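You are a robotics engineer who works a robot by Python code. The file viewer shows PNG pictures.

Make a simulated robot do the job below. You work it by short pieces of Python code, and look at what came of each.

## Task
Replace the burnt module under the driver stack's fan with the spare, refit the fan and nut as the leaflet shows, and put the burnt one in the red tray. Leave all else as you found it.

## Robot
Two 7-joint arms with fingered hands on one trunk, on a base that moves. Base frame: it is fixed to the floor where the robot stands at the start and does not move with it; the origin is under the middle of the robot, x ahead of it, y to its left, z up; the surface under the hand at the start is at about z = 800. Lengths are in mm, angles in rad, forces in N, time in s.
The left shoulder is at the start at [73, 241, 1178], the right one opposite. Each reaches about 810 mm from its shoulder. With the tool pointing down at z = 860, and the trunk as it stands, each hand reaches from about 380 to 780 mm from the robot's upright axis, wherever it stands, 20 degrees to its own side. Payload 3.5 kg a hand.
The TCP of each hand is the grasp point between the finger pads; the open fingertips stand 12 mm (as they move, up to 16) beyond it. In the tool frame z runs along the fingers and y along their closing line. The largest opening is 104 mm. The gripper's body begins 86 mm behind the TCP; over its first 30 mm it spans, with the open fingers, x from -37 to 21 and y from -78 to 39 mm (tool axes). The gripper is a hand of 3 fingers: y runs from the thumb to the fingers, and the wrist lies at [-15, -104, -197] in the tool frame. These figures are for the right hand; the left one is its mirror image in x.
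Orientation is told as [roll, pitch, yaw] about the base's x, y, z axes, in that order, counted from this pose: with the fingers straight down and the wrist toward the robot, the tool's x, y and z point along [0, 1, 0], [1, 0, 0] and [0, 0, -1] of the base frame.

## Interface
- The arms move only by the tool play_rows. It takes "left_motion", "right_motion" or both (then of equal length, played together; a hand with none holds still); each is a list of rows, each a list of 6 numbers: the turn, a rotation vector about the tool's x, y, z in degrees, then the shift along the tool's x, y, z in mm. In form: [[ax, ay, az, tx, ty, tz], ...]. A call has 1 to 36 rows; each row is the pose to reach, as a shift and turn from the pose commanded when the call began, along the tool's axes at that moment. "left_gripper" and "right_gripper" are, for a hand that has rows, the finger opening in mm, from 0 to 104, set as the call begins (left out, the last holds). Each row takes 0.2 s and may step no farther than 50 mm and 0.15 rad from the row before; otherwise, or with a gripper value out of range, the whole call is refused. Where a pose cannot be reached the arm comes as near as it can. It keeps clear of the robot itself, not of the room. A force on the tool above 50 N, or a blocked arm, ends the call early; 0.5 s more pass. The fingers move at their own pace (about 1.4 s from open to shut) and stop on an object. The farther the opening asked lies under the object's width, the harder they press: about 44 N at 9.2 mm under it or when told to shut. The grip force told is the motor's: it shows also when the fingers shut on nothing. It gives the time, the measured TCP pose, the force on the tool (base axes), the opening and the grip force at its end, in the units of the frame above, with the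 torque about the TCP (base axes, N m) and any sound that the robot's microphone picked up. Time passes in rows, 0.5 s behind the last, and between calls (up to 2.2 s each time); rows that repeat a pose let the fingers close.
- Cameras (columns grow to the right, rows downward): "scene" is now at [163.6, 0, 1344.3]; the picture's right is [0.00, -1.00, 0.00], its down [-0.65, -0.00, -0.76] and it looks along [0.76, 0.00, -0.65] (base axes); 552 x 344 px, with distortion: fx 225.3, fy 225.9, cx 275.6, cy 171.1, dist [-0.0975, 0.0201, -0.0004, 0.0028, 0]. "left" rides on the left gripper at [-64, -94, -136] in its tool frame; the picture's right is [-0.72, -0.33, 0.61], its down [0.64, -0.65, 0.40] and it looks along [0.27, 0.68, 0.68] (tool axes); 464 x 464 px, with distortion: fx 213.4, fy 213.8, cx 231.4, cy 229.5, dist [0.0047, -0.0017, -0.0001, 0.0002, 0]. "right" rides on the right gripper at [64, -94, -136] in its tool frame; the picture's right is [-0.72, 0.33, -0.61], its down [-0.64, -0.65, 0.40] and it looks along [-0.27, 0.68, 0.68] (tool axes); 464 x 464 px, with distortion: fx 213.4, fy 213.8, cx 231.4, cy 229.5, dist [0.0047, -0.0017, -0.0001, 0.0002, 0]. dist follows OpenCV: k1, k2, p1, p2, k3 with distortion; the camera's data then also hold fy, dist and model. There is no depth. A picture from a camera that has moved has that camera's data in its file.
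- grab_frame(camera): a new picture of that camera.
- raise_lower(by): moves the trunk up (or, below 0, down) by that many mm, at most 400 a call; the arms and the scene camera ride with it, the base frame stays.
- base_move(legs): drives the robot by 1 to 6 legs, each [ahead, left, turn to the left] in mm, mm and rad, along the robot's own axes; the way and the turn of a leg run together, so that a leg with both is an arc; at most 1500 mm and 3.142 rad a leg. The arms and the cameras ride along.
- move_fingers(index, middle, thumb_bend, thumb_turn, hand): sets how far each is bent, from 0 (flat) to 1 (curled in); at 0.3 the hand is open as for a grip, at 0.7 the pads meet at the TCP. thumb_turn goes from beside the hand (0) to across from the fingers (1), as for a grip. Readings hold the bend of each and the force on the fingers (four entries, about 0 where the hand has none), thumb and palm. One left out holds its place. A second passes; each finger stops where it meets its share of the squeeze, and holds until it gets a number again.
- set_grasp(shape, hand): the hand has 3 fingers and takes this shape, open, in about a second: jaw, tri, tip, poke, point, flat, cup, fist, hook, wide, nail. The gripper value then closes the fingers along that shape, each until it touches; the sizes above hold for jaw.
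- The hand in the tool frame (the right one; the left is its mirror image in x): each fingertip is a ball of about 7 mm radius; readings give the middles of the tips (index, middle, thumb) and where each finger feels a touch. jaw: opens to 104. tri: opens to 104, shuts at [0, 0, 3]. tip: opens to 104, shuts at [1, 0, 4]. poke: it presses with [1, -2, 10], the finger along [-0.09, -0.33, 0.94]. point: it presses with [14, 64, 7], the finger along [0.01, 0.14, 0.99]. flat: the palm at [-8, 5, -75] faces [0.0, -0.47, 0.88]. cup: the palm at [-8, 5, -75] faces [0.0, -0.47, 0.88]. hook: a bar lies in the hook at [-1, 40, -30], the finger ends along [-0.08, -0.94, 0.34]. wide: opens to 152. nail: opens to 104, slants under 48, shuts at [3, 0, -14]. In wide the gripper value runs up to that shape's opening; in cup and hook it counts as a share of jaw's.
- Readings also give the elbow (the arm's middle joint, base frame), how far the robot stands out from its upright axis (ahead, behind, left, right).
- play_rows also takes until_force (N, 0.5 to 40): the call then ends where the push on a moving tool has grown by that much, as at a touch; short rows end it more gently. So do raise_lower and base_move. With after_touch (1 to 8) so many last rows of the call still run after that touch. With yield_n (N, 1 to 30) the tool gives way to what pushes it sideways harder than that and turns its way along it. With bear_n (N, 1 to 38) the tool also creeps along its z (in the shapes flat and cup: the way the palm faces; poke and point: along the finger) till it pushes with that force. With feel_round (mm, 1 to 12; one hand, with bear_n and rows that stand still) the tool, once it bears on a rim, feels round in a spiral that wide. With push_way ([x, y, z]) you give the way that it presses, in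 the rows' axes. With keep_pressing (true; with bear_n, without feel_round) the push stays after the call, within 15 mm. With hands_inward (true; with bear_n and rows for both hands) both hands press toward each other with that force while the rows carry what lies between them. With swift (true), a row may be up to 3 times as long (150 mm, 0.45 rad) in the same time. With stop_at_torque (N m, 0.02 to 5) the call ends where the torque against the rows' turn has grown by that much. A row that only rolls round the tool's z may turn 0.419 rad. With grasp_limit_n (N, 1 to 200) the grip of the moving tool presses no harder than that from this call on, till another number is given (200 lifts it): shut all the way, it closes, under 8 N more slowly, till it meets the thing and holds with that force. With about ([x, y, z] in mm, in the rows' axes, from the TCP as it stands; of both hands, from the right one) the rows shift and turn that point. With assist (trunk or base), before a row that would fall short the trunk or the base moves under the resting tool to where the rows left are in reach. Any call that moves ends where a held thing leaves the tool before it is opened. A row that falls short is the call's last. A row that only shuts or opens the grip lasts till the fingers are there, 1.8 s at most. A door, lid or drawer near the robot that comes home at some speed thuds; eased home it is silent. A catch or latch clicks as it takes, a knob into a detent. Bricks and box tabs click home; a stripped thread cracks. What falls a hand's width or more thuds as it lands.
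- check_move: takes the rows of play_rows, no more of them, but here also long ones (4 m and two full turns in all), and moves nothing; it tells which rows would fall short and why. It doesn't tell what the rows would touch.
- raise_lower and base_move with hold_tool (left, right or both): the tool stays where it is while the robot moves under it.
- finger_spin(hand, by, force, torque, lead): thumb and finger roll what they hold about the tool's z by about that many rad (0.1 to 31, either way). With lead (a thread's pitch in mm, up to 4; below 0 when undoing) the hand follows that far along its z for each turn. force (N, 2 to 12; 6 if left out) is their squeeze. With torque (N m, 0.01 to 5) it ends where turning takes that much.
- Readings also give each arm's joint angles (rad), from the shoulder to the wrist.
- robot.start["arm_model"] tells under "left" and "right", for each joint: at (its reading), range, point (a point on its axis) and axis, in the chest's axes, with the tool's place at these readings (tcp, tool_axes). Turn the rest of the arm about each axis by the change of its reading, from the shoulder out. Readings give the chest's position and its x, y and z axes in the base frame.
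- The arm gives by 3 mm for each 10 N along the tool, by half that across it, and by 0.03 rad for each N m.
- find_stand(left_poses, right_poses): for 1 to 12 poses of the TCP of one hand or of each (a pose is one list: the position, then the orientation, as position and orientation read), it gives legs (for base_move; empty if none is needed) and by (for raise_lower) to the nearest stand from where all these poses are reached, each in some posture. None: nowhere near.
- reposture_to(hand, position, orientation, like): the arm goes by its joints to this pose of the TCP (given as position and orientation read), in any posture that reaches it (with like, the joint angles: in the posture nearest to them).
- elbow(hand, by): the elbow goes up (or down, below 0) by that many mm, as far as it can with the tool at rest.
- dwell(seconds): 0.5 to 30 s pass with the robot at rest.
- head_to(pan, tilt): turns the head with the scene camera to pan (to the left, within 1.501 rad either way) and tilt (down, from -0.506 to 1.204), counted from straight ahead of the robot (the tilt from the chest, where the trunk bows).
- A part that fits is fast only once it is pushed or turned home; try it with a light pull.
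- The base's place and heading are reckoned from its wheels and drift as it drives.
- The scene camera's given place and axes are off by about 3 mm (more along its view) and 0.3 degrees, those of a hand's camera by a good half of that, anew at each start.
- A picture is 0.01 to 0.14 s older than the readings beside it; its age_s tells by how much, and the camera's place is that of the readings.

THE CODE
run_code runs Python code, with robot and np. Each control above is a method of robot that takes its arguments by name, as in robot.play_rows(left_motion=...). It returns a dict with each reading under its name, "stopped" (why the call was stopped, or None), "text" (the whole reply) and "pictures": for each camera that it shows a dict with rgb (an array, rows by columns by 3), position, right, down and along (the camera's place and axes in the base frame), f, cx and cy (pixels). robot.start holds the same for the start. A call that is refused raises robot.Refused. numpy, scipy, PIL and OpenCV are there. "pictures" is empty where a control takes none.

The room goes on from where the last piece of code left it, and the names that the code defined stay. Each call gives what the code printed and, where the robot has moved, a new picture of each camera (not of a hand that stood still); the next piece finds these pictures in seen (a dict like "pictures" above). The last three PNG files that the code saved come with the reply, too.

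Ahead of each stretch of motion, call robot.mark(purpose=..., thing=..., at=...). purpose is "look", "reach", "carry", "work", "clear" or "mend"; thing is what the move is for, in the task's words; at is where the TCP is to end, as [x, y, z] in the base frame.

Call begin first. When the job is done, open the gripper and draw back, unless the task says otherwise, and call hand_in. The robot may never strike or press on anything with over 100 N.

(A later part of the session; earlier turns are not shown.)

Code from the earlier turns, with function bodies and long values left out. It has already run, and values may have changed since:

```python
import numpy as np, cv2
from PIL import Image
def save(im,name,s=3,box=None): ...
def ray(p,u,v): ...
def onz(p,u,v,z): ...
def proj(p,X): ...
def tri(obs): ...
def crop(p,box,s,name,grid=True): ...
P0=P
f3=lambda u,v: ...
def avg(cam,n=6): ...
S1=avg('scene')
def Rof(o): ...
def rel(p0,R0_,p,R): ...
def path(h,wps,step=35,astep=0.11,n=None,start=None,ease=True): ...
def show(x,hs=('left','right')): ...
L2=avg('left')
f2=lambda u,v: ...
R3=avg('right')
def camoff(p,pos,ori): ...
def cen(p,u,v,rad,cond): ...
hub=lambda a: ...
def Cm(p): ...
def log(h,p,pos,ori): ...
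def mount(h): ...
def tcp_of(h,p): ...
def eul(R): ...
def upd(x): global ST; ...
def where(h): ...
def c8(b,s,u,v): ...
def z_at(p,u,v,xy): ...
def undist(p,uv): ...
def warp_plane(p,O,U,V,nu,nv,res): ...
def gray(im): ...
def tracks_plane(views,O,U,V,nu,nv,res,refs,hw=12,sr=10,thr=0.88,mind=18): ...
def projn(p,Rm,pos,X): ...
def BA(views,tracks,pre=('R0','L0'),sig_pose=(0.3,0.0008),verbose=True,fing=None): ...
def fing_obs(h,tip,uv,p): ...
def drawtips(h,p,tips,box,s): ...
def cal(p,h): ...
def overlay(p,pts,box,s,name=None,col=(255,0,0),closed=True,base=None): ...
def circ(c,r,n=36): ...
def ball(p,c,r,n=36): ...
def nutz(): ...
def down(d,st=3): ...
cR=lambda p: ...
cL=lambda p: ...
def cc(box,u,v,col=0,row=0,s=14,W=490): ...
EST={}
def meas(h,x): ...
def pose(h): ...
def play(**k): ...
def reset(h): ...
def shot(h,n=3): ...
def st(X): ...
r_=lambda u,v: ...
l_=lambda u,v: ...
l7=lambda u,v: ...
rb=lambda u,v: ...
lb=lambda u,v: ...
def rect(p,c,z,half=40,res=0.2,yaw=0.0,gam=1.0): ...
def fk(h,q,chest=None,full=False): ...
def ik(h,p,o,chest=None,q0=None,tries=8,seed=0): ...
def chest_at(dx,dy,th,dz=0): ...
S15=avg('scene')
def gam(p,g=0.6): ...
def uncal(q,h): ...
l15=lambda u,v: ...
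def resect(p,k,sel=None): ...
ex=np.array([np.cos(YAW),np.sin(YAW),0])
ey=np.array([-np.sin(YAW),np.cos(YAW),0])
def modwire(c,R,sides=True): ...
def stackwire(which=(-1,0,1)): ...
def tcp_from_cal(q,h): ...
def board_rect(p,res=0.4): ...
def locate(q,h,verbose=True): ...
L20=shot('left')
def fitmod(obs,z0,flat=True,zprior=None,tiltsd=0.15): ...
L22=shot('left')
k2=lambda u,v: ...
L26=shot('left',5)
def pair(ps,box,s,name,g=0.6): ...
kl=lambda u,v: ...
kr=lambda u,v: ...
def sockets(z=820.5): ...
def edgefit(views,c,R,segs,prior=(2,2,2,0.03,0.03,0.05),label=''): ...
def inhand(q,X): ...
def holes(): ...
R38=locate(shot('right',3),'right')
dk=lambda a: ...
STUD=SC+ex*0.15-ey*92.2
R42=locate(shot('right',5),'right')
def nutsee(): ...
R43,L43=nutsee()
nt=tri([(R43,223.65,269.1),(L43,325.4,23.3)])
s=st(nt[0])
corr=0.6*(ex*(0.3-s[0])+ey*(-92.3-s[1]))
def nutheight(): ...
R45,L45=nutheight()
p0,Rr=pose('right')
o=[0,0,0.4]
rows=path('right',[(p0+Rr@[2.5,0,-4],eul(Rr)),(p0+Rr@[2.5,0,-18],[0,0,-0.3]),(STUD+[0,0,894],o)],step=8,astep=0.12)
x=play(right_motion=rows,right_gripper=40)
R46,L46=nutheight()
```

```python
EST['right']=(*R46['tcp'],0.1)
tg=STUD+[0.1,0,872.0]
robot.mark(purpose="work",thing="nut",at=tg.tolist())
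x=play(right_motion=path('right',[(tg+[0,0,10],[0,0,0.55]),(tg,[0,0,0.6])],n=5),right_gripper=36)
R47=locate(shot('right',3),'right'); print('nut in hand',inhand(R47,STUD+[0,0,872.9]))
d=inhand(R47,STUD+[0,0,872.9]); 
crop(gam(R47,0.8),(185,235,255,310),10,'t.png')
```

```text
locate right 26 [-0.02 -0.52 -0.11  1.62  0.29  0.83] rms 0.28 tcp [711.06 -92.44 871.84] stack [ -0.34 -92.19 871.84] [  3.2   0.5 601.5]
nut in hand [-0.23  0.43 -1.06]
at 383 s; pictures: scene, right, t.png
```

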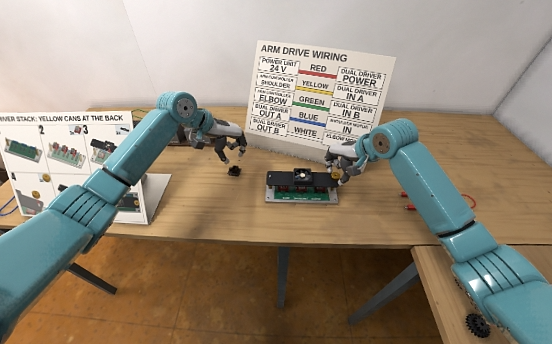

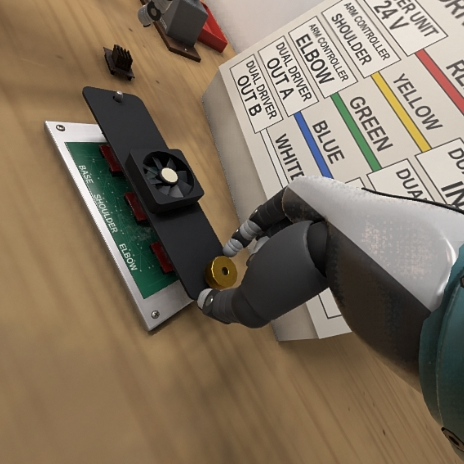

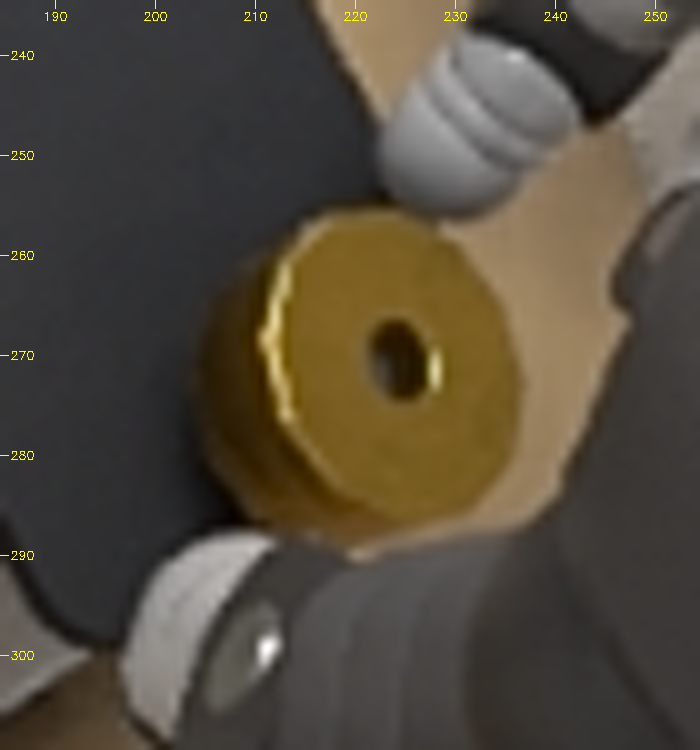

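```python
x=play(right_motion=[[0]*6]*3,right_gripper=0,grasp_limit_n=14); show(x,['right'])
R48=shot('right',3)
x=play(right_motion=[[0,0,2.0*(i+1),0,0,0] for i in range(15)],stop_at_torque=0.15); show(x,['right'])
R49=locate(shot('right',3),'right')
pair([R48,R49],(190,240,250,305),11,'t.png',0.8)
```

```text
stopped: None clock 385.5
right [711.3, -90.6, 872.5] [0.005, 0.005, 0.604] F [-0.2, 0.4, -0.2] M [0.02, 0.01, 0.02] w 21.6 g 14.4 ff [12.1, 0.0, 0.0, 0.0, 12.0, 0.0]
   tips [[0.1, 16.8, 4.1], [-8.7, -3.6, -55.5], [-1.3, -17.3, 2.4]]
  > right joints allow a turn about the tool's z of: [1.92, -1.047]
stopped: stopped in row 13 (right hand): the torque grew by the amount asked; the commanded pose is now the measured one clock 390.0
right [710.1, -87.2, 871.8] [0.009, 0.005, 0.188] F [-0.3, 2.8, 0.0] M [0.02, 0.03, 0.17] w 20.8 g 14.5 ff [13.1, 0.0, 0.0, 0.0, 11.0, 0.0]
   tips [[0.5, 17.7, 2.2], [-9.0, -3.0, -58.8], [-1.2, -16.0, 1.9]]
  > right joints allow a turn about the tool's z of: [1.571, -1.396]
  > stopped in row 13 (right hand): the torque grew by the amount asked; the commanded pose is now the measured one
locate right 22 [ 0.2  -0.69 -0.41 -0.2  -0.02  1.66] rms 0.15 tcp [710.35 -87.6  871.78] stack [ -0.48 -87.3  871.78] [  8.7   5.  188.1]
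at 390 s; pictures: scene, right, t.png
```

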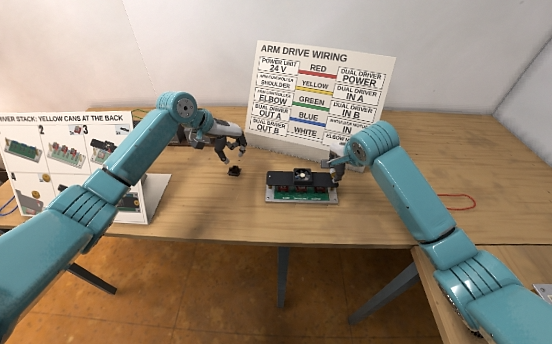

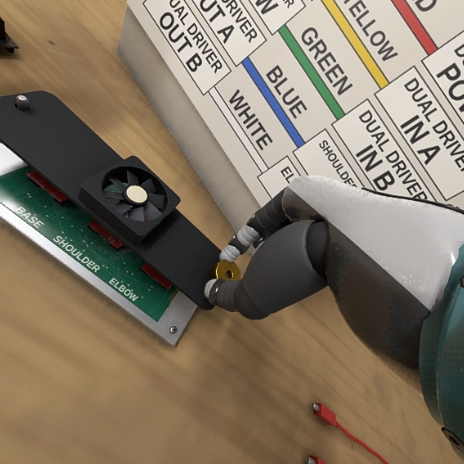

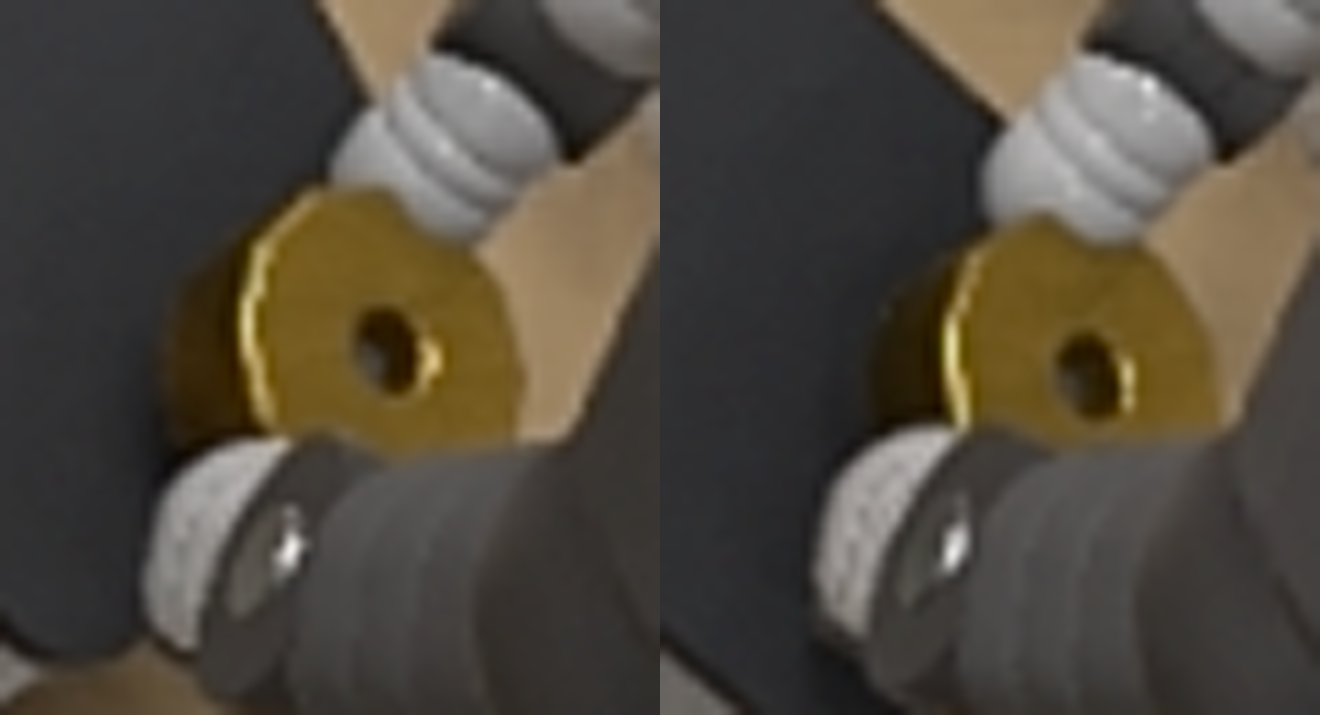

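```python
EST['right']=(*R49['tcp'],0.3)
robot.mark(purpose="clear",thing="nut",at=[570,-215,960])
x=play(right_motion=[[0]*6,[0]*6,[0,0,0,0,0,-2],[0,0,0,0,0,-14],[0,0,0,0,0,-30]],right_gripper=48); show(x,['right'])
R50=locate(shot('right',5),'right');EST['right']=(*R50['tcp'],0.1)
rows=path('right',[([690,-110,935],[0,0,0.18]),([570,-215,960],[0,0,0.1])],step=32)
print(robot.check_move(right_motion=rows)['text'])
x=play(right_motion=rows); show(x,['right']); print(x['stands out'],x['right_elbow'])
R51=shot('right',5);L51=locate(shot('left',5),'left');S51=avg('scene',8)
R3c=locate(cal(R3,'right'),'right')
Image.fromarray(np.hstack([rect(gam(q,0.8),STUD[:2],872.9,18,0.08) for q in(R3c,R46,R50)])).save('t.png')
crop(S51,(130,95,240,160),12,'s.png');save(R51['rgb'],'r0.png',2)
```

```text
stopped: None clock 392.5
right [709.1, -88.4, 903.6] [0.009, 0.005, 0.188] F [0.2, -0.2, -0.2] M [0.0, 0.02, 0.03] w 48.5 g 0.1 ff [0.0, 0.1, 0.0, 0.0, 0.1, 0.1]
   tips [[0.4, 30.4, 4.3], [-9.2, -4.0, -47.8], [-0.4, -31.8, 3.0]]
  > right joints allow a turn about the tool's z of: [1.571, -1.571]
locate right 22 [ 0.16 -0.73  0.01 -0.09 -0.07  0.24] rms 0.14 tcp [710.14 -89.05 902.48] stack [ -0.86 -88.71 902.48] [  8.6   4.8 187.8]
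every row is in reach
right fingertips at the last pose, as now bent (base frame): [[600.0, -210.0, 956.0], [566.0, -223.0, 1008.0], [538.0, -217.0, 957.0]]
stopped: None clock 394.8
right [570.3, -214.3, 960.2] [0.004, 0.002, 0.1] F [1.0, -0.9, 1.1] M [0.03, 0.02, 0.04] w 48.5 g 0.1 ff [0.0, 0.0, 0.1, 0.0, 0.0, 0.0]
   tips [[0.4, 30.4, 4.3], [-9.2, -4.0, -47.8], [-0.4, -31.8, 3.0]]
  > right joints allow a turn about the tool's z of: [1.92, -3.84]
[669.0, 240.0, 443.0, 483.0] [329.7, -410.9, 984.2]
locate left 26 [-0.34 -0.81 -0.33 -0.56  0.21  5.49] rms 0.26 tcp [724.98 205.66 888.65] stack [ 48.12 202.27 888.65] [  -4.3   -6.9 -750.9]
locate right 22 [ 0.23 -0.33 -0.19 -0.12 -0.09  2.31] rms 0.15 tcp [712.24 -91.83 903.46] stack [  0.91 -91.72 903.46] [ -2.6  -0.7 121.2]
at 395 s; pictures: scene, right, t.png, s.png, r0.png
```

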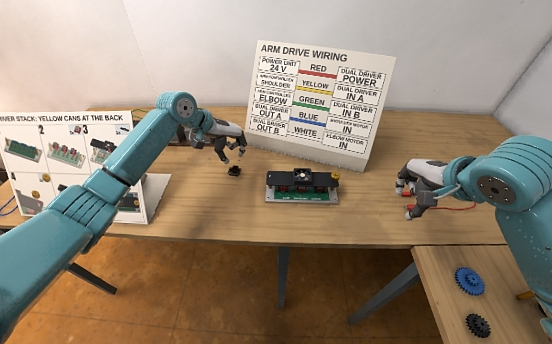

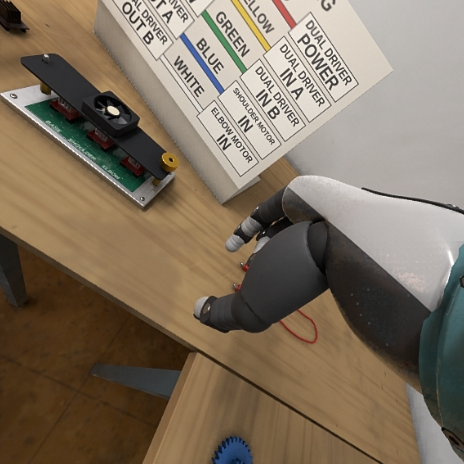

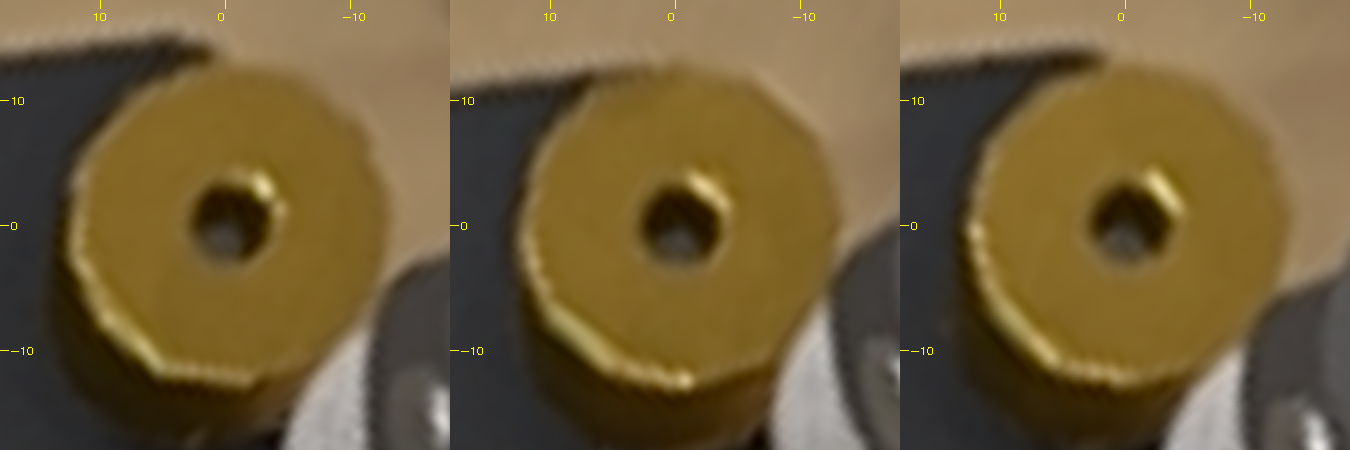

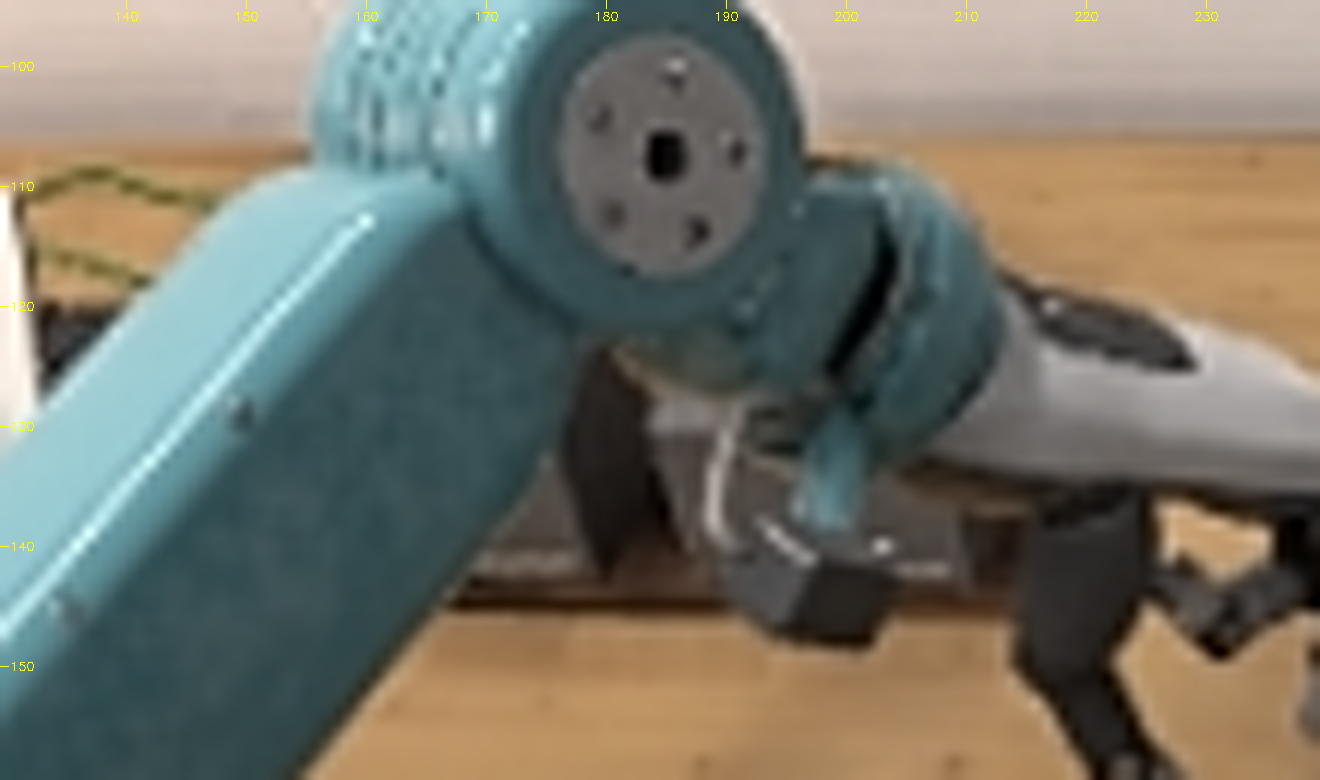

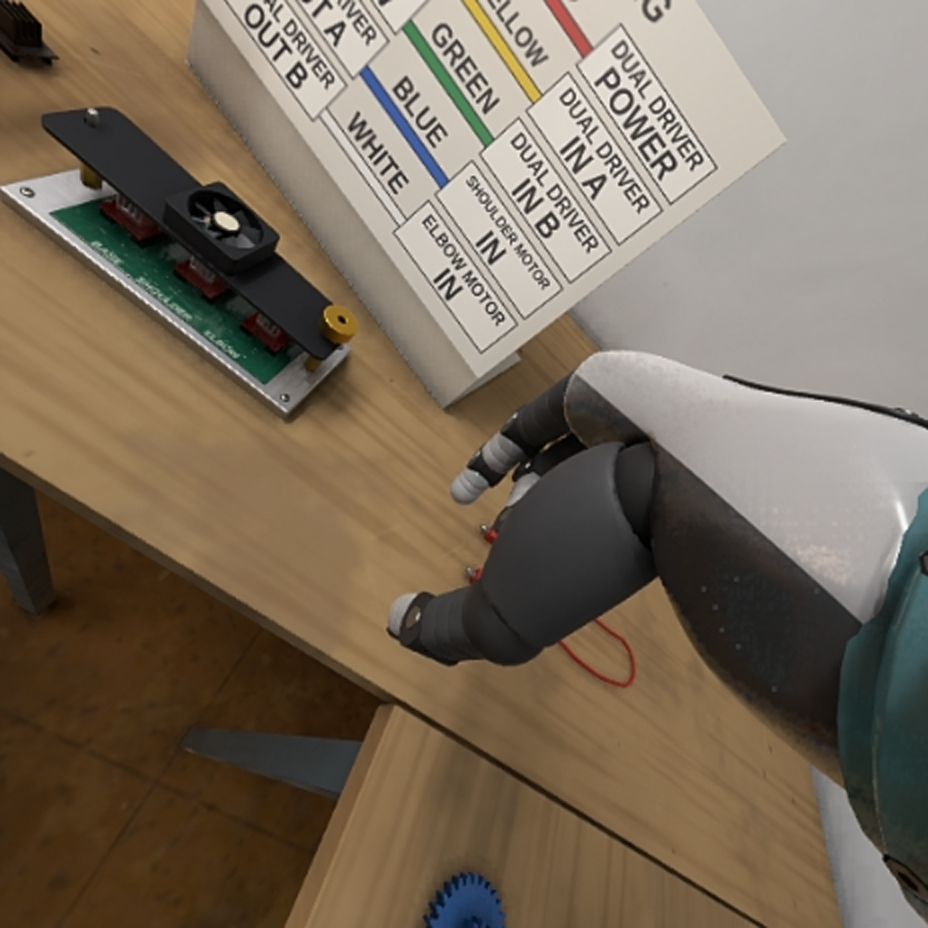

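```python
crop(S15,(145,100,235,152),15,'s.png')
crop(L22,(235,0,425,170),7,'l.png')
crop(R46,(85,0,195,50),12,'r0.png')
```

```text
at 395 s; pictures: s.png, l.png, r0.png
```

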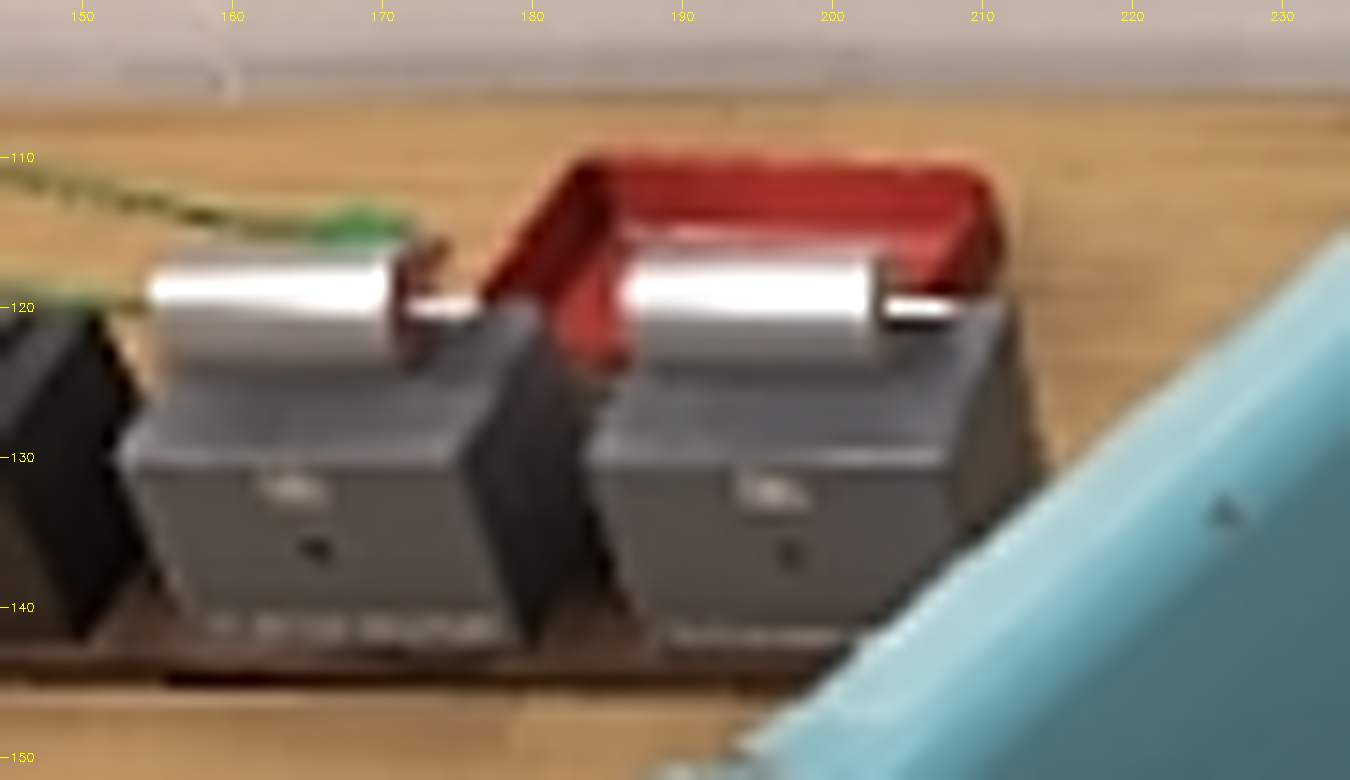

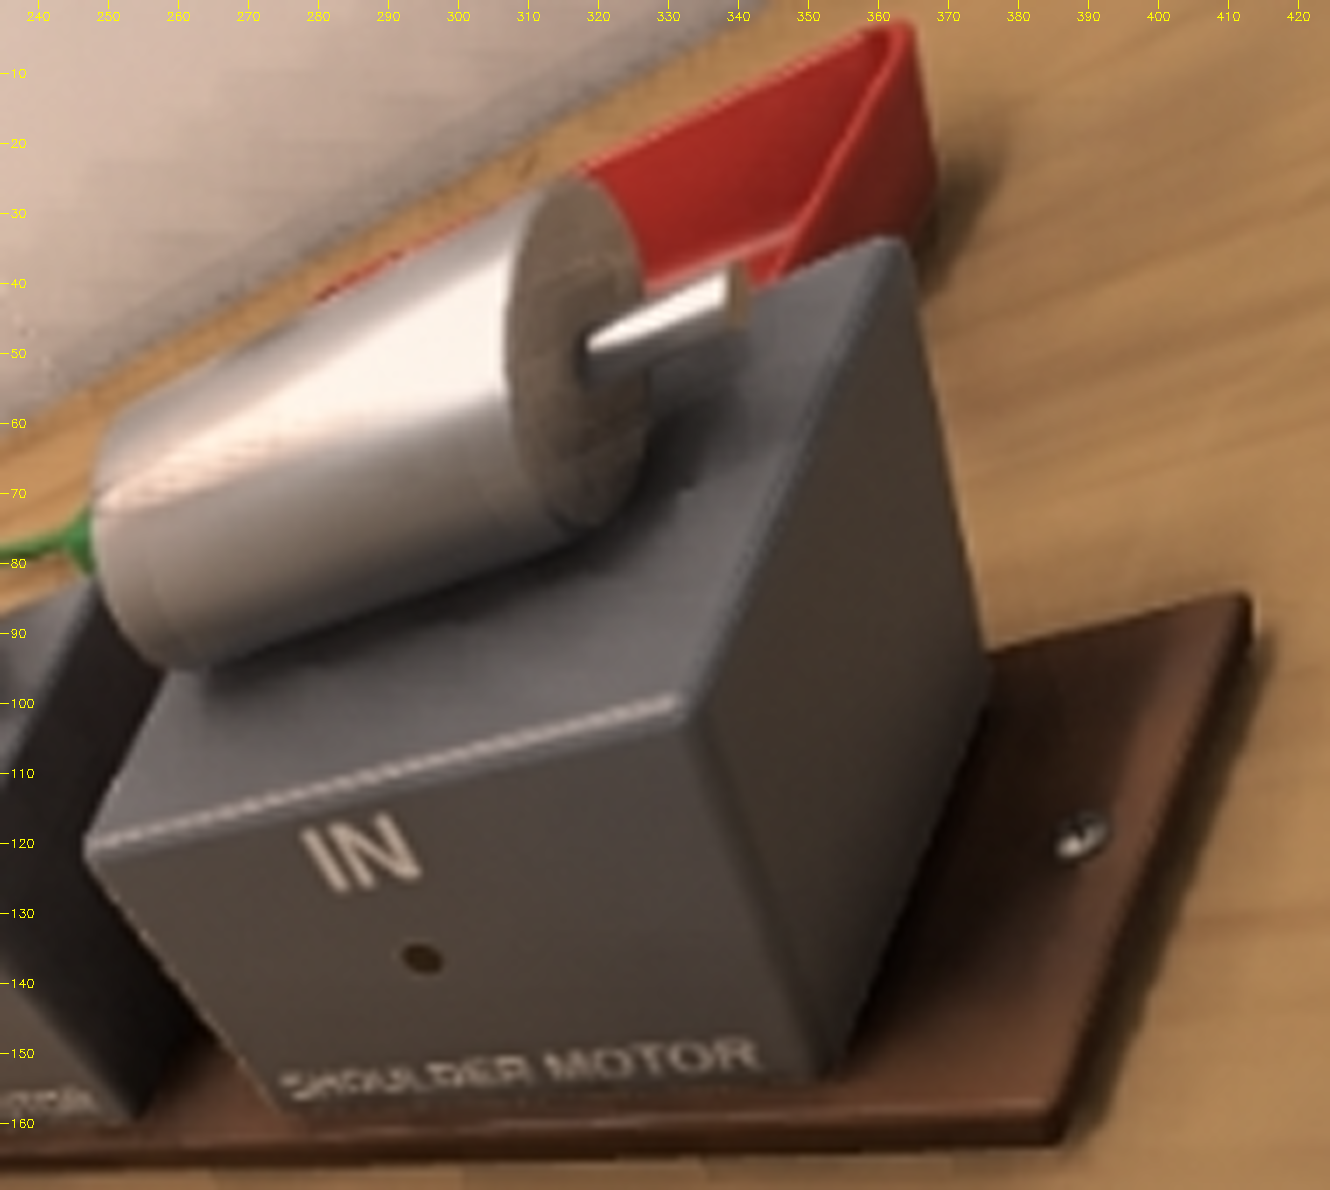

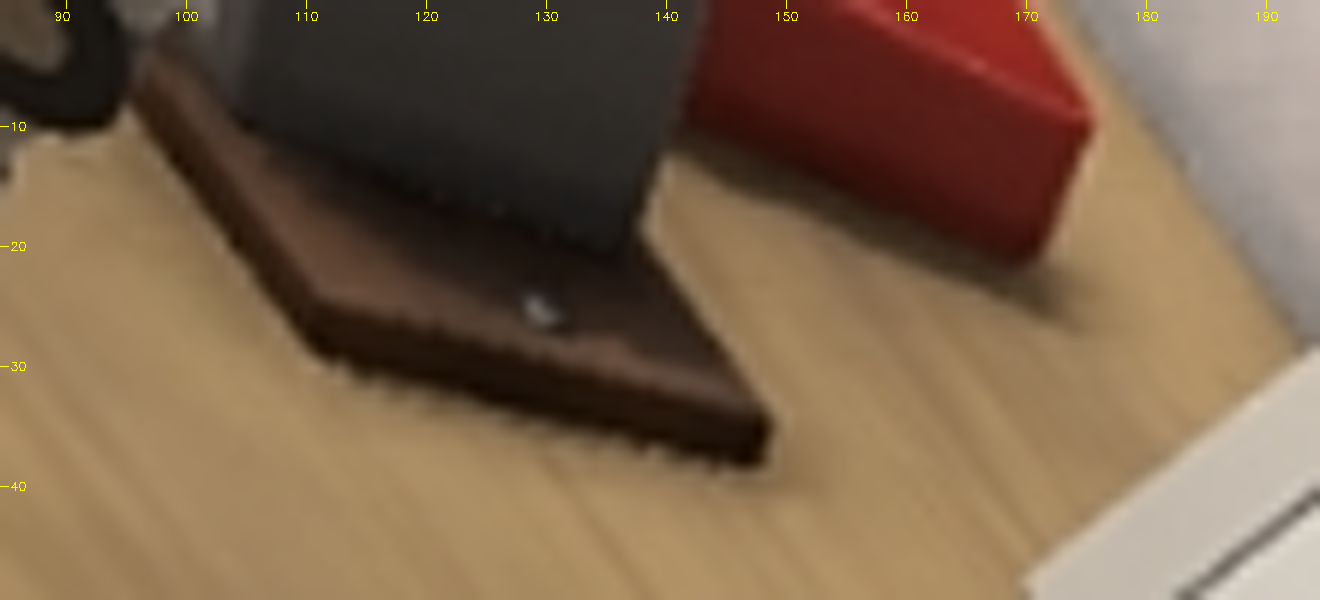

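```python
crop(L26,(100,80,235,190),9,'l.png')
crop(R42,(255,70,335,170),11,'r0.png')
crop(S1,(300,110,355,162),18,'s.png')
```

```text
at 395 s; pictures: l.png, r0.png, s.png
```

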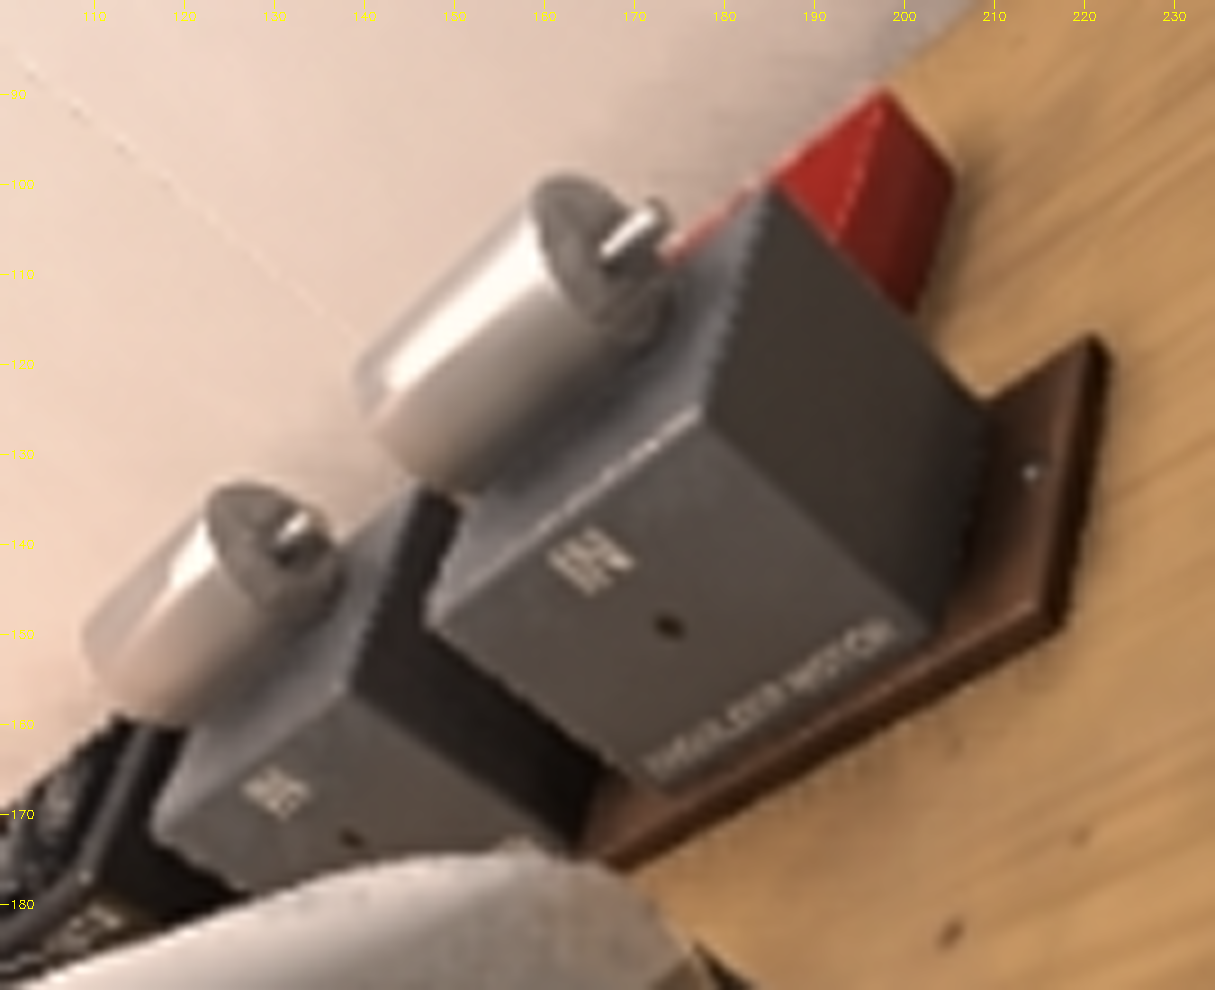

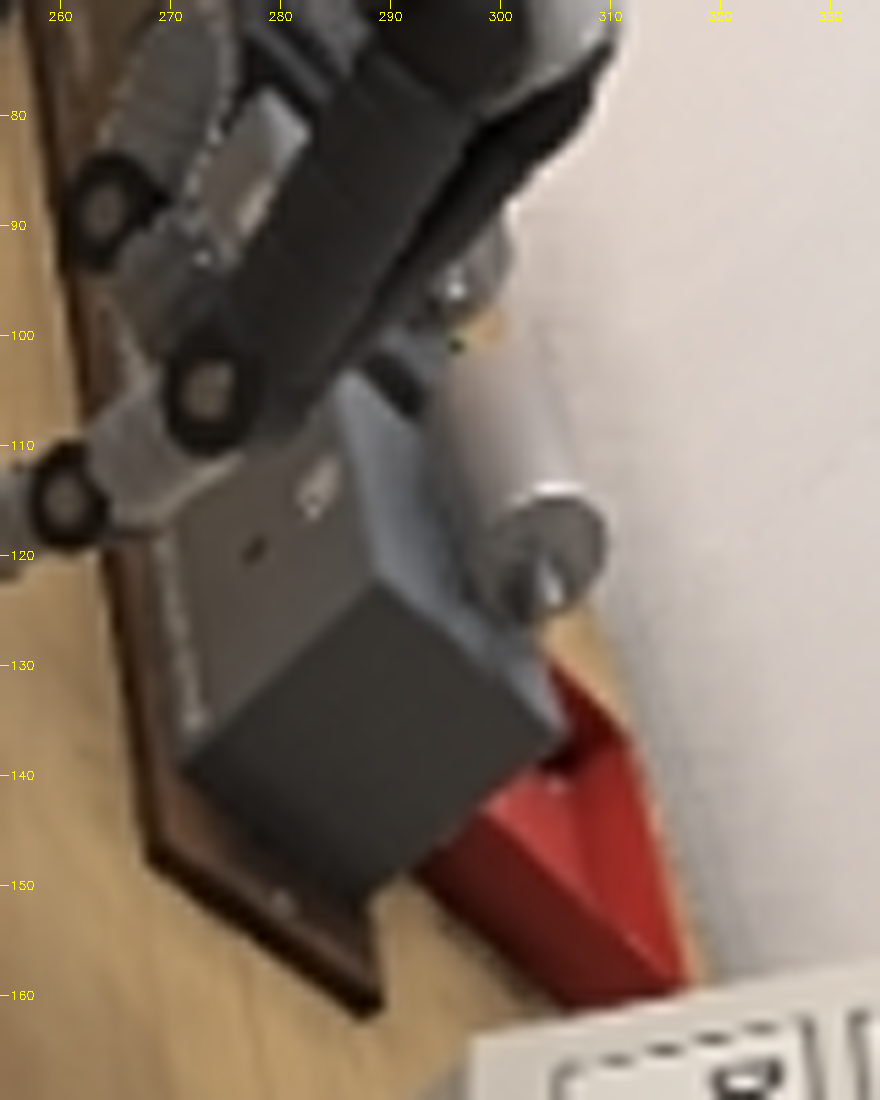

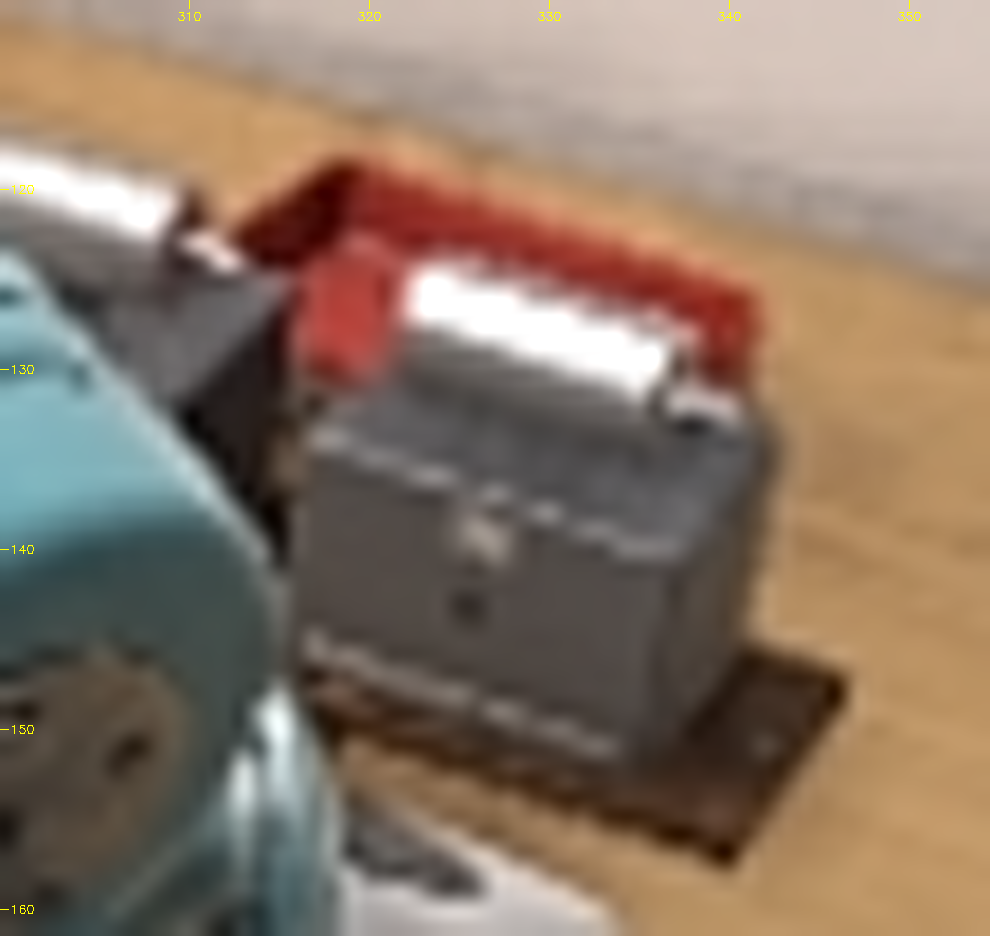

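```python
a_=lambda u,v:(S15,*c8((145,100),15,u,v)); b_=lambda u,v:(L22,*c8((235,0),7,u,v)); c_=lambda u,v:(R46,*c8((85,0),12,u,v)); d_=lambda u,v:(L26,*c8((100,80),9,u,v)); e_=lambda u,v:(R42,*c8((255,70),11,u,v)); f_=lambda u,v:(S1,*c8((300,110),18,u,v))
for n,o in {'tray BR top':[a_(985,170),b_(905,22),c_(1092,115),d_(885,90),f_(757,295)],'tray BR bot':[b_(936,175),c_(1030,262),d_(955,175)],'tray BL top':[a_(582,158),e_(633,735),f_(345,158)],
  'blk FR top':[a_(948,458),b_(685,712),d_(703,415),e_(378,580)],'blk BR top':[a_(1008,298),b_(895,240),d_(772,182),e_(568,735)],'blk FL top':[a_(590,452),b_(88,850),d_(425,620),e_(338,372)],
  'motor end':[b_(578,355),d_(598,262),e_(538,558)],'shaft':[b_(738,295),d_(655,218),e_(553,603)],'plate BR':[b_(1247,597),c_(770,415),d_(1098,338)]}.items():
    print(n,*tri(o))
zt=tri([b_(905,22),c_(1092,115),d_(885,90)])[0][2]
print('right rim',onz(*b_(778,272),zt),onz(*c_(862,2),zt),onz(*e_(487,808),zt),'left rim',onz(*a_(478,292),zt),onz(*f_(232,232),zt),'front rim',onz(*a_(600,375),zt),onz(*f_(335,385),zt), onz(*a_(410,350),zt))
print('table back',onz(*a_(800,92),801),onz(*b_(400,240),801),onz(*c_(1180,170),801))
print('board top left',tri([(S15,*f3(774,120)),(cL(P0['left']),*f3(315,72))]),tri([(S15,*f3(774,120)),(cL(L2),*f2(200,47))]))
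```

```text
tray BR top [1066.97  422.68  823.5 ] [4.1, 6.8, 3.9, 1.2, 3.8]
tray BR bot [1046.63  406.84  804.67] [1.0, 0.4, 0.8]
tray BL top [1061.97  548.69  826.02] [1.3, 1.5, 1.9]
blk FR top [867.54 346.64 867.86] [5.8, 4.0, 0.8, 2.2]
blk BR top [932.81 355.05 868.81] [6.6, 5.3, 1.3, 2.0]
blk FL top [863.49 440.55 865.19] [4.2, 4.4, 1.8, 0.6]
motor end [895.3  363.5  887.19] [0.8, 1.2, 0.7]
shaft [896.8  347.06 886.91] [1.1, 1.5, 1.3]
plate BR [935.05 322.56 808.91] [0.3, 0.8, 1.0]
right rim [995.42 403.   829.41] [995.79 404.94 829.41] [959.69 401.59 829.41] left rim [985.09 544.32 829.41] [1002.17  545.61  829.41] front rim [950.7  490.48 829.41] [950.69 481.8  829.41] [955.55 550.12 829.41]
table back [1147.78  522.86  801.  ] [1109.94  558.27  801.  ] [1134.59  473.21  801.  ]
board top left (array([1047.34,  189.83, 1123.17]), [3.1, 3.1]) (array([1045.11,  188.82, 1123.67]), [3.6, 3.6])
at 395 s; pictures: none, as the robot has not moved
```

```python
for z in(150,250,350,450,600): print(z,onz(S1,*f3(571,918),z),onz(S1,*f3(668,1030),z),onz(S1,*f3(475,1005),z))
print('leg',tri([(S15,*f3(843,921)),(cR(R51['raw']),*f2(35,615))]),onz(R51,*f2(52,603),0),onz(R51,*f2(30,615),0),onz(S15,*f3(834,921),0),onz(S15,*f3(852,921),0))
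print('leg top',[onz(S15,*f3(852,742),z) for z in(400,600,700,750)])
print('leg2',onz(R51,*f2(183,740),0), 'other leg',onz(S15,*f3(345,880),0),onz(S1,*f3(575,650),0))
print('edge',[onz(S15,*f3(u,v),801) for u,v in[(0,678),(480,712),(850,728),(1230,738)]])
for pz in ([1005,450,826,0,0,0.15],[1005,450,826,0,-0.2,0.15],[1000,440,826,0,0,0.5]):
    print(robot.find_stand(left_poses=[pz])['text'])
LC=np.array([660,423,1072.]);LB=np.array([514,400,801.])
def segd(a,b,c,d):
    t=np.linspace(0,1,25)[:,None];P1=a+(b-a)*t;P2=c+(d-c)*t; return np.linalg.norm(P1[:,None]-P2[None],axis=2).min()
def clear_leaf(q,chest):
    p,R,J=fk('left',q,chest,True); E=[(LB,LC),(LC,LC+[-50,400,0])]
    return round(min(segd(a,b,*e) for a,b in[(J[1],J[3]),(J[3],J[5]),(J[5],p)] for e in E)),J[3].round()
for dx,dy,th in [(130,30,-0.4),(150,30,-0.5),(150,0,-0.6),(150,60,-0.6),(170,60,-0.5),(170,0,-0.4)]:
    c=chest_at(dx,dy,th)
    for pt in(0,-0.15):
        e,m,q=ik('left',np.array([1005,450,826.]),[0,pt,0.15],c,q0=[1.1,0.5,-0.5,0.7,0.3,-1.3,0.9],tries=1)
        print((dx,dy,th),pt,e,m,q,clear_leaf(q,c))
```

```text
150 [161.73 627.44 150.  ] [163.81 385.07 150.  ] [-17.74 631.74 150.  ]
250 [160.23 579.49 250.  ] [162.14 357.41 250.  ] [ -4.22 583.43 250.  ]
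350 [158.73 531.53 350.  ] [160.46 329.74 350.  ] [  9.31 535.11 350.  ]
450 [157.23 483.57 450.  ] [158.79 302.07 450.  ] [ 22.83 486.79 450.  ]
600 [154.98 411.64 600.  ] [156.27 260.58 600.  ] [ 43.11 414.32 600.  ]
leg (array([553.61,  25.47, -29.07]), [7.8, 7.8]) [573.11  12.7    0.  ] [542.33  19.26   0.  ] [550.43  46.44   0.  ] [555.3   14.76   0.  ]
leg top [array([705.7,  44.4, 400. ]), array([610.24,  37.48, 600.  ]), array([562.51,  34.02, 700.  ]), array([538.64,  32.29, 750.  ])]
leg2 [ 523.59 -332.51    0.  ] other leg [445.87 975.45   0.  ] [ 544.12 1229.55    0.  ]
edge [array([425.26, 872.96, 801.  ]), array([486.57, 359.17, 801.  ]), array([526.7 ,  33.82, 801.  ]), array([ 560.93, -292.29,  801.  ])]
legs: [[225.0, 225.0, 0.0]]
by: -100.0
legs: [[150.0, 150.0, 0.0]]
by: -200.0
legs: [[150.0, 75.0, 0.0], [0.0, 0.0, -0.262]]
by: -200.0
(130, 30, -0.4) 0 0.0 0.42 [ 1.03  0.75  0.23  0.45  0.41 -0.9  -0.27] (67, array([ 643.,  346., 1063.]))
(130, 30, -0.4) -0.15 0.0 0.76 [ 0.73  0.79  0.17  0.79  0.59 -0.82 -0.1 ] (40, array([ 602.,  369., 1019.]))
(150, 30, -0.5) 0 0.0 0.82 [ 0.57  0.89  0.33  0.85  0.63 -1.01 -0.1 ] (46, array([ 631.,  370., 1023.]))
(150, 30, -0.5) -0.15 0.0 1.01 [ 0.35  0.87  0.41  1.04  0.66 -0.87 -0.01] (27, array([ 598.,  384., 1001.]))
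(150, 0, -0.6) 0 0.0 0.71 [ 0.45  0.95  0.66  0.74  0.63 -1.01 -0.3 ] (85, array([ 647.,  329., 1030.]))
(150, 0, -0.6) -0.15 0.0 0.91 [ 0.19  0.9   0.71  0.95  0.76 -0.86 -0.2 ] (61, array([ 610.,  346., 1007.]))
(150, 60, -0.6) 0 0.0 0.93 [ 0.32  0.88  0.57  1.03  0.61 -1.08 -0.02] (31, array([ 627.,  387., 1005.]))
(150, 60, -0.6) -0.15 0.0 1.1 [ 0.12  0.86  0.6   1.19  0.64 -0.9   0.09] (9, array([595., 404., 992.]))
(170, 60, -0.5) 0 0.0 0.92 [ 0.38  0.86  0.37  1.12  0.61 -1.09  0.08] (9, array([ 623.,  409., 1001.]))
(170, 60, -0.5) -0.15 0.0 1.07 [ 0.21  0.83  0.44  1.26  0.59 -0.93  0.15] (8, array([594., 420., 985.]))
(170, 0, -0.4) 0 0.0 0.77 [ 0.69  0.86  0.22  0.8   0.64 -1.   -0.15] (58, array([ 635.,  358., 1027.]))
(170, 0, -0.4) -0.15 0.0 0.97 [ 0.47  0.85  0.28  1.    0.69 -0.86 -0.06] (37, array([ 601.,  374., 1004.]))
at 395 s; pictures: scene
```

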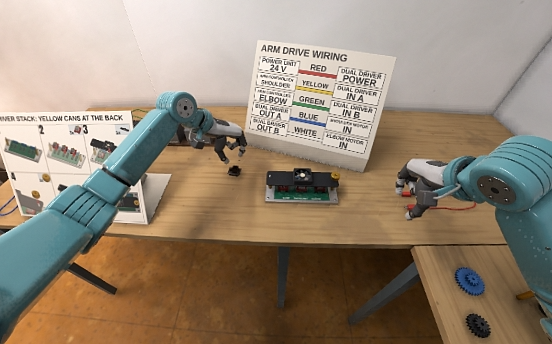

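```python
EST['left']=(*L51['tcp'],0.1)
R38b=R38
ob=[(R38,f2(25,212),(20,15,0)),(R38,f2(85,272),(-20,15,0)),(R38,f2(147,265),(-20,-15,0))]
cb,Rb=fitmod(ob,[744,217,809,1.57],zprior=(809,0.4))
BG=np.array([743.6,215.8,823.2]); print(cb+Rb@[-2,0,13.5])
robot.mark(purpose="reach",thing="burnt module",at=BG.tolist())
rows=path('left',[([740,214,868],[0,0,-0.12]),(BG+[0,0,22],[0,0,0.003]),(BG,[0,0,0.003])],step=16,astep=0.11)
x=play(left_motion=rows,left_gripper=36); show(x,['left']); where('left')
L52=shot('left'); pair([L20,L52],(215,240,285,310),10,'t.png')
```

```text
fit [743.85 219.68 808.97] yaw,roll,pitch deg [84.22 -0.    0.02] sd [0.48 0.53 0.4 ] [0.7  0.11 0.12] rms 1.2125242051968257
[743.65 217.69 822.47]
stopped: None clock 397.5
left [743.4, 214.6, 825.0] [-0.001, -0.004, 0.006] F [0.4, -0.3, 0.0] M [0.0, 0.03, -0.01] w 37.2 g 0.1 ff [0.1, 0.0, 0.1, 0.0, 0.0, 0.0]
   tips [[-1.5, 24.3, 3.8], [7.8, -4.6, -46.5], [0.0, -25.8, 1.7]]
  > left joints allow a turn about the tool's z of: [1.222, -1.396]
left tcp~ [742.98 215.21 824.02] [-0.2 -2.4  5.1] mrad
at 397 s; pictures: scene, left, t.png
```

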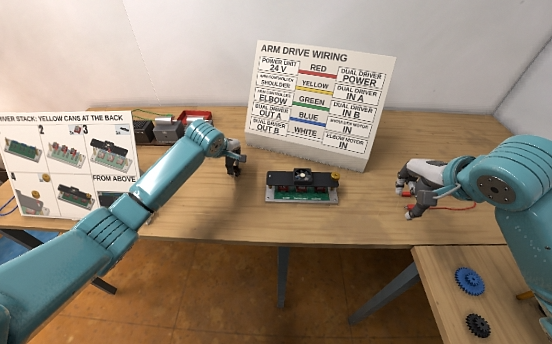

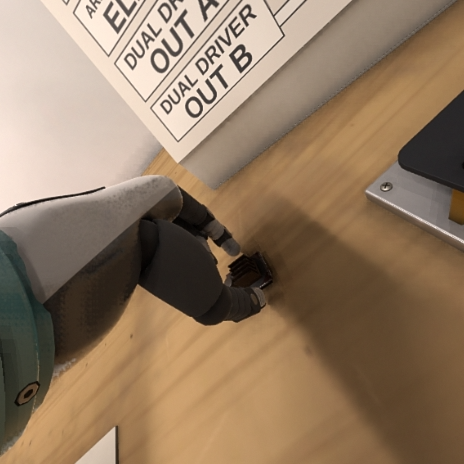

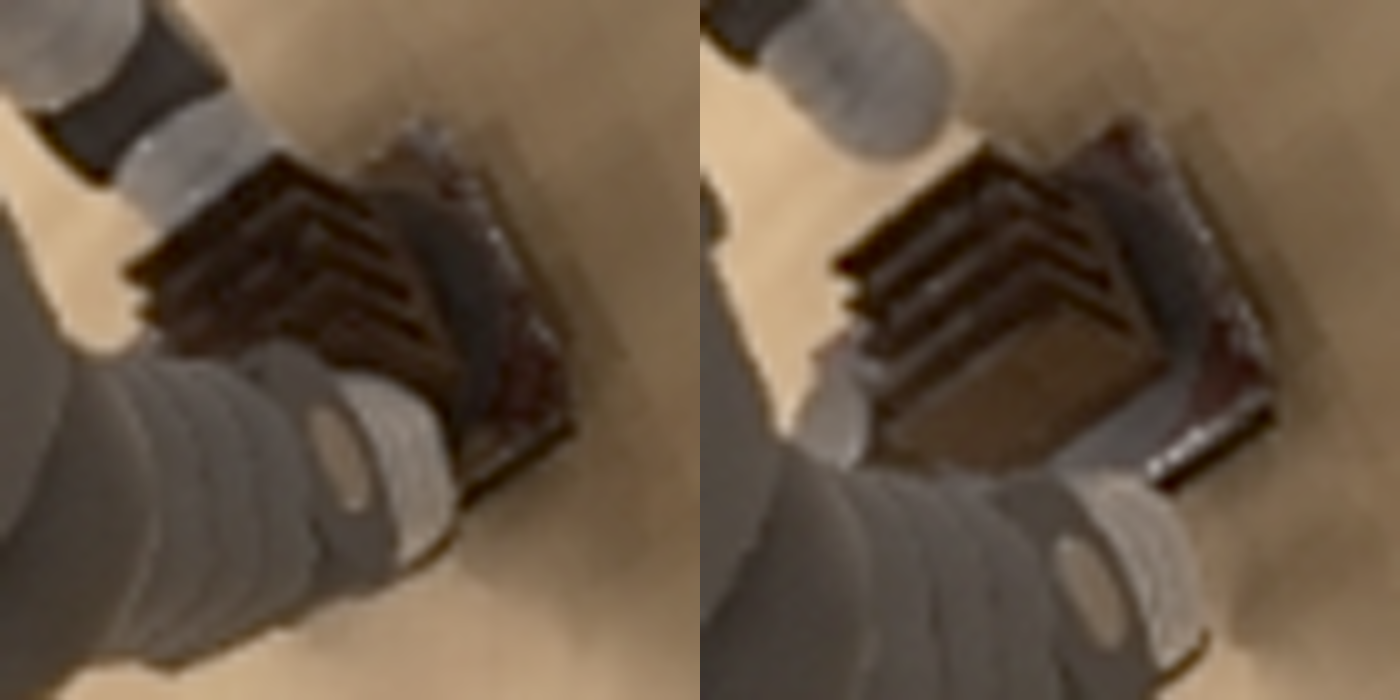

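```python
x=play(left_motion=[[0,0,0,0,0,0.8]]*3,left_gripper=0,grasp_limit_n=12); show(x,['left'])
assert 6<x['left_grip_width']<20
robot.mark(purpose="carry",thing="burnt module",at=[1000,442,826])
p0,_=pose('left')
rows=path('left',[(p0+[0,0,30],[0,0,0.05]),([765,250,905],[0,0,0.35]),([790,290,940],[0,0,0.6])],step=24)
print(robot.check_move(left_motion=rows)['text'])
x=play(left_motion=rows); show(x,['left']); print(x['left_elbow'],x['left_joint angles'],x['stands out'])
L53=shot('left'); save(L53['rgb'],'l.png',2)
```

```text
stopped: None clock 399.8
left [743.9, 215.8, 823.0] [-0.001, -0.002, 0.006] F [0.3, -0.8, -0.5] M [0.01, 0.02, -0.03] w 16.0 g 12.0 ff [10.3, 0.1, 0.0, 0.1, 10.3, 0.0]
   tips [[-1.1, 11.4, 2.9], [7.5, -4.7, -55.2], [0.0, -17.2, 1.9]]
  > left joints allow a turn about the tool's z of: [1.222, -1.396]
every row is in reach
left fingertips at the last pose, as now bent (base frame): [[800.0, 295.0, 936.0], [783.0, 294.0, 994.0], [776.0, 280.0, 937.0]]
stopped: None clock 402.1
left [790.9, 290.3, 939.8] [0.0, 0.005, 0.597] F [0.2, -0.1, -0.3] M [-0.02, -0.01, 0.02] w 16.0 g 11.6 ff [10.1, 0.1, 0.0, 0.0, 10.1, 0.0]
   tips [[-1.1, 11.4, 2.9], [8.1, -2.6, -58.1], [0.3, -16.6, 1.4]]
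  > left joints allow a turn about the tool's z of: [1.396, -0.698]
[441.6, 311.3, 1051.7] [1.192, 0.291, -0.527, 1.098, 0.15, -1.545, 0.831] [734.0, 240.0, 385.0, 482.0]
at 402 s; pictures: scene, left, l.png
```

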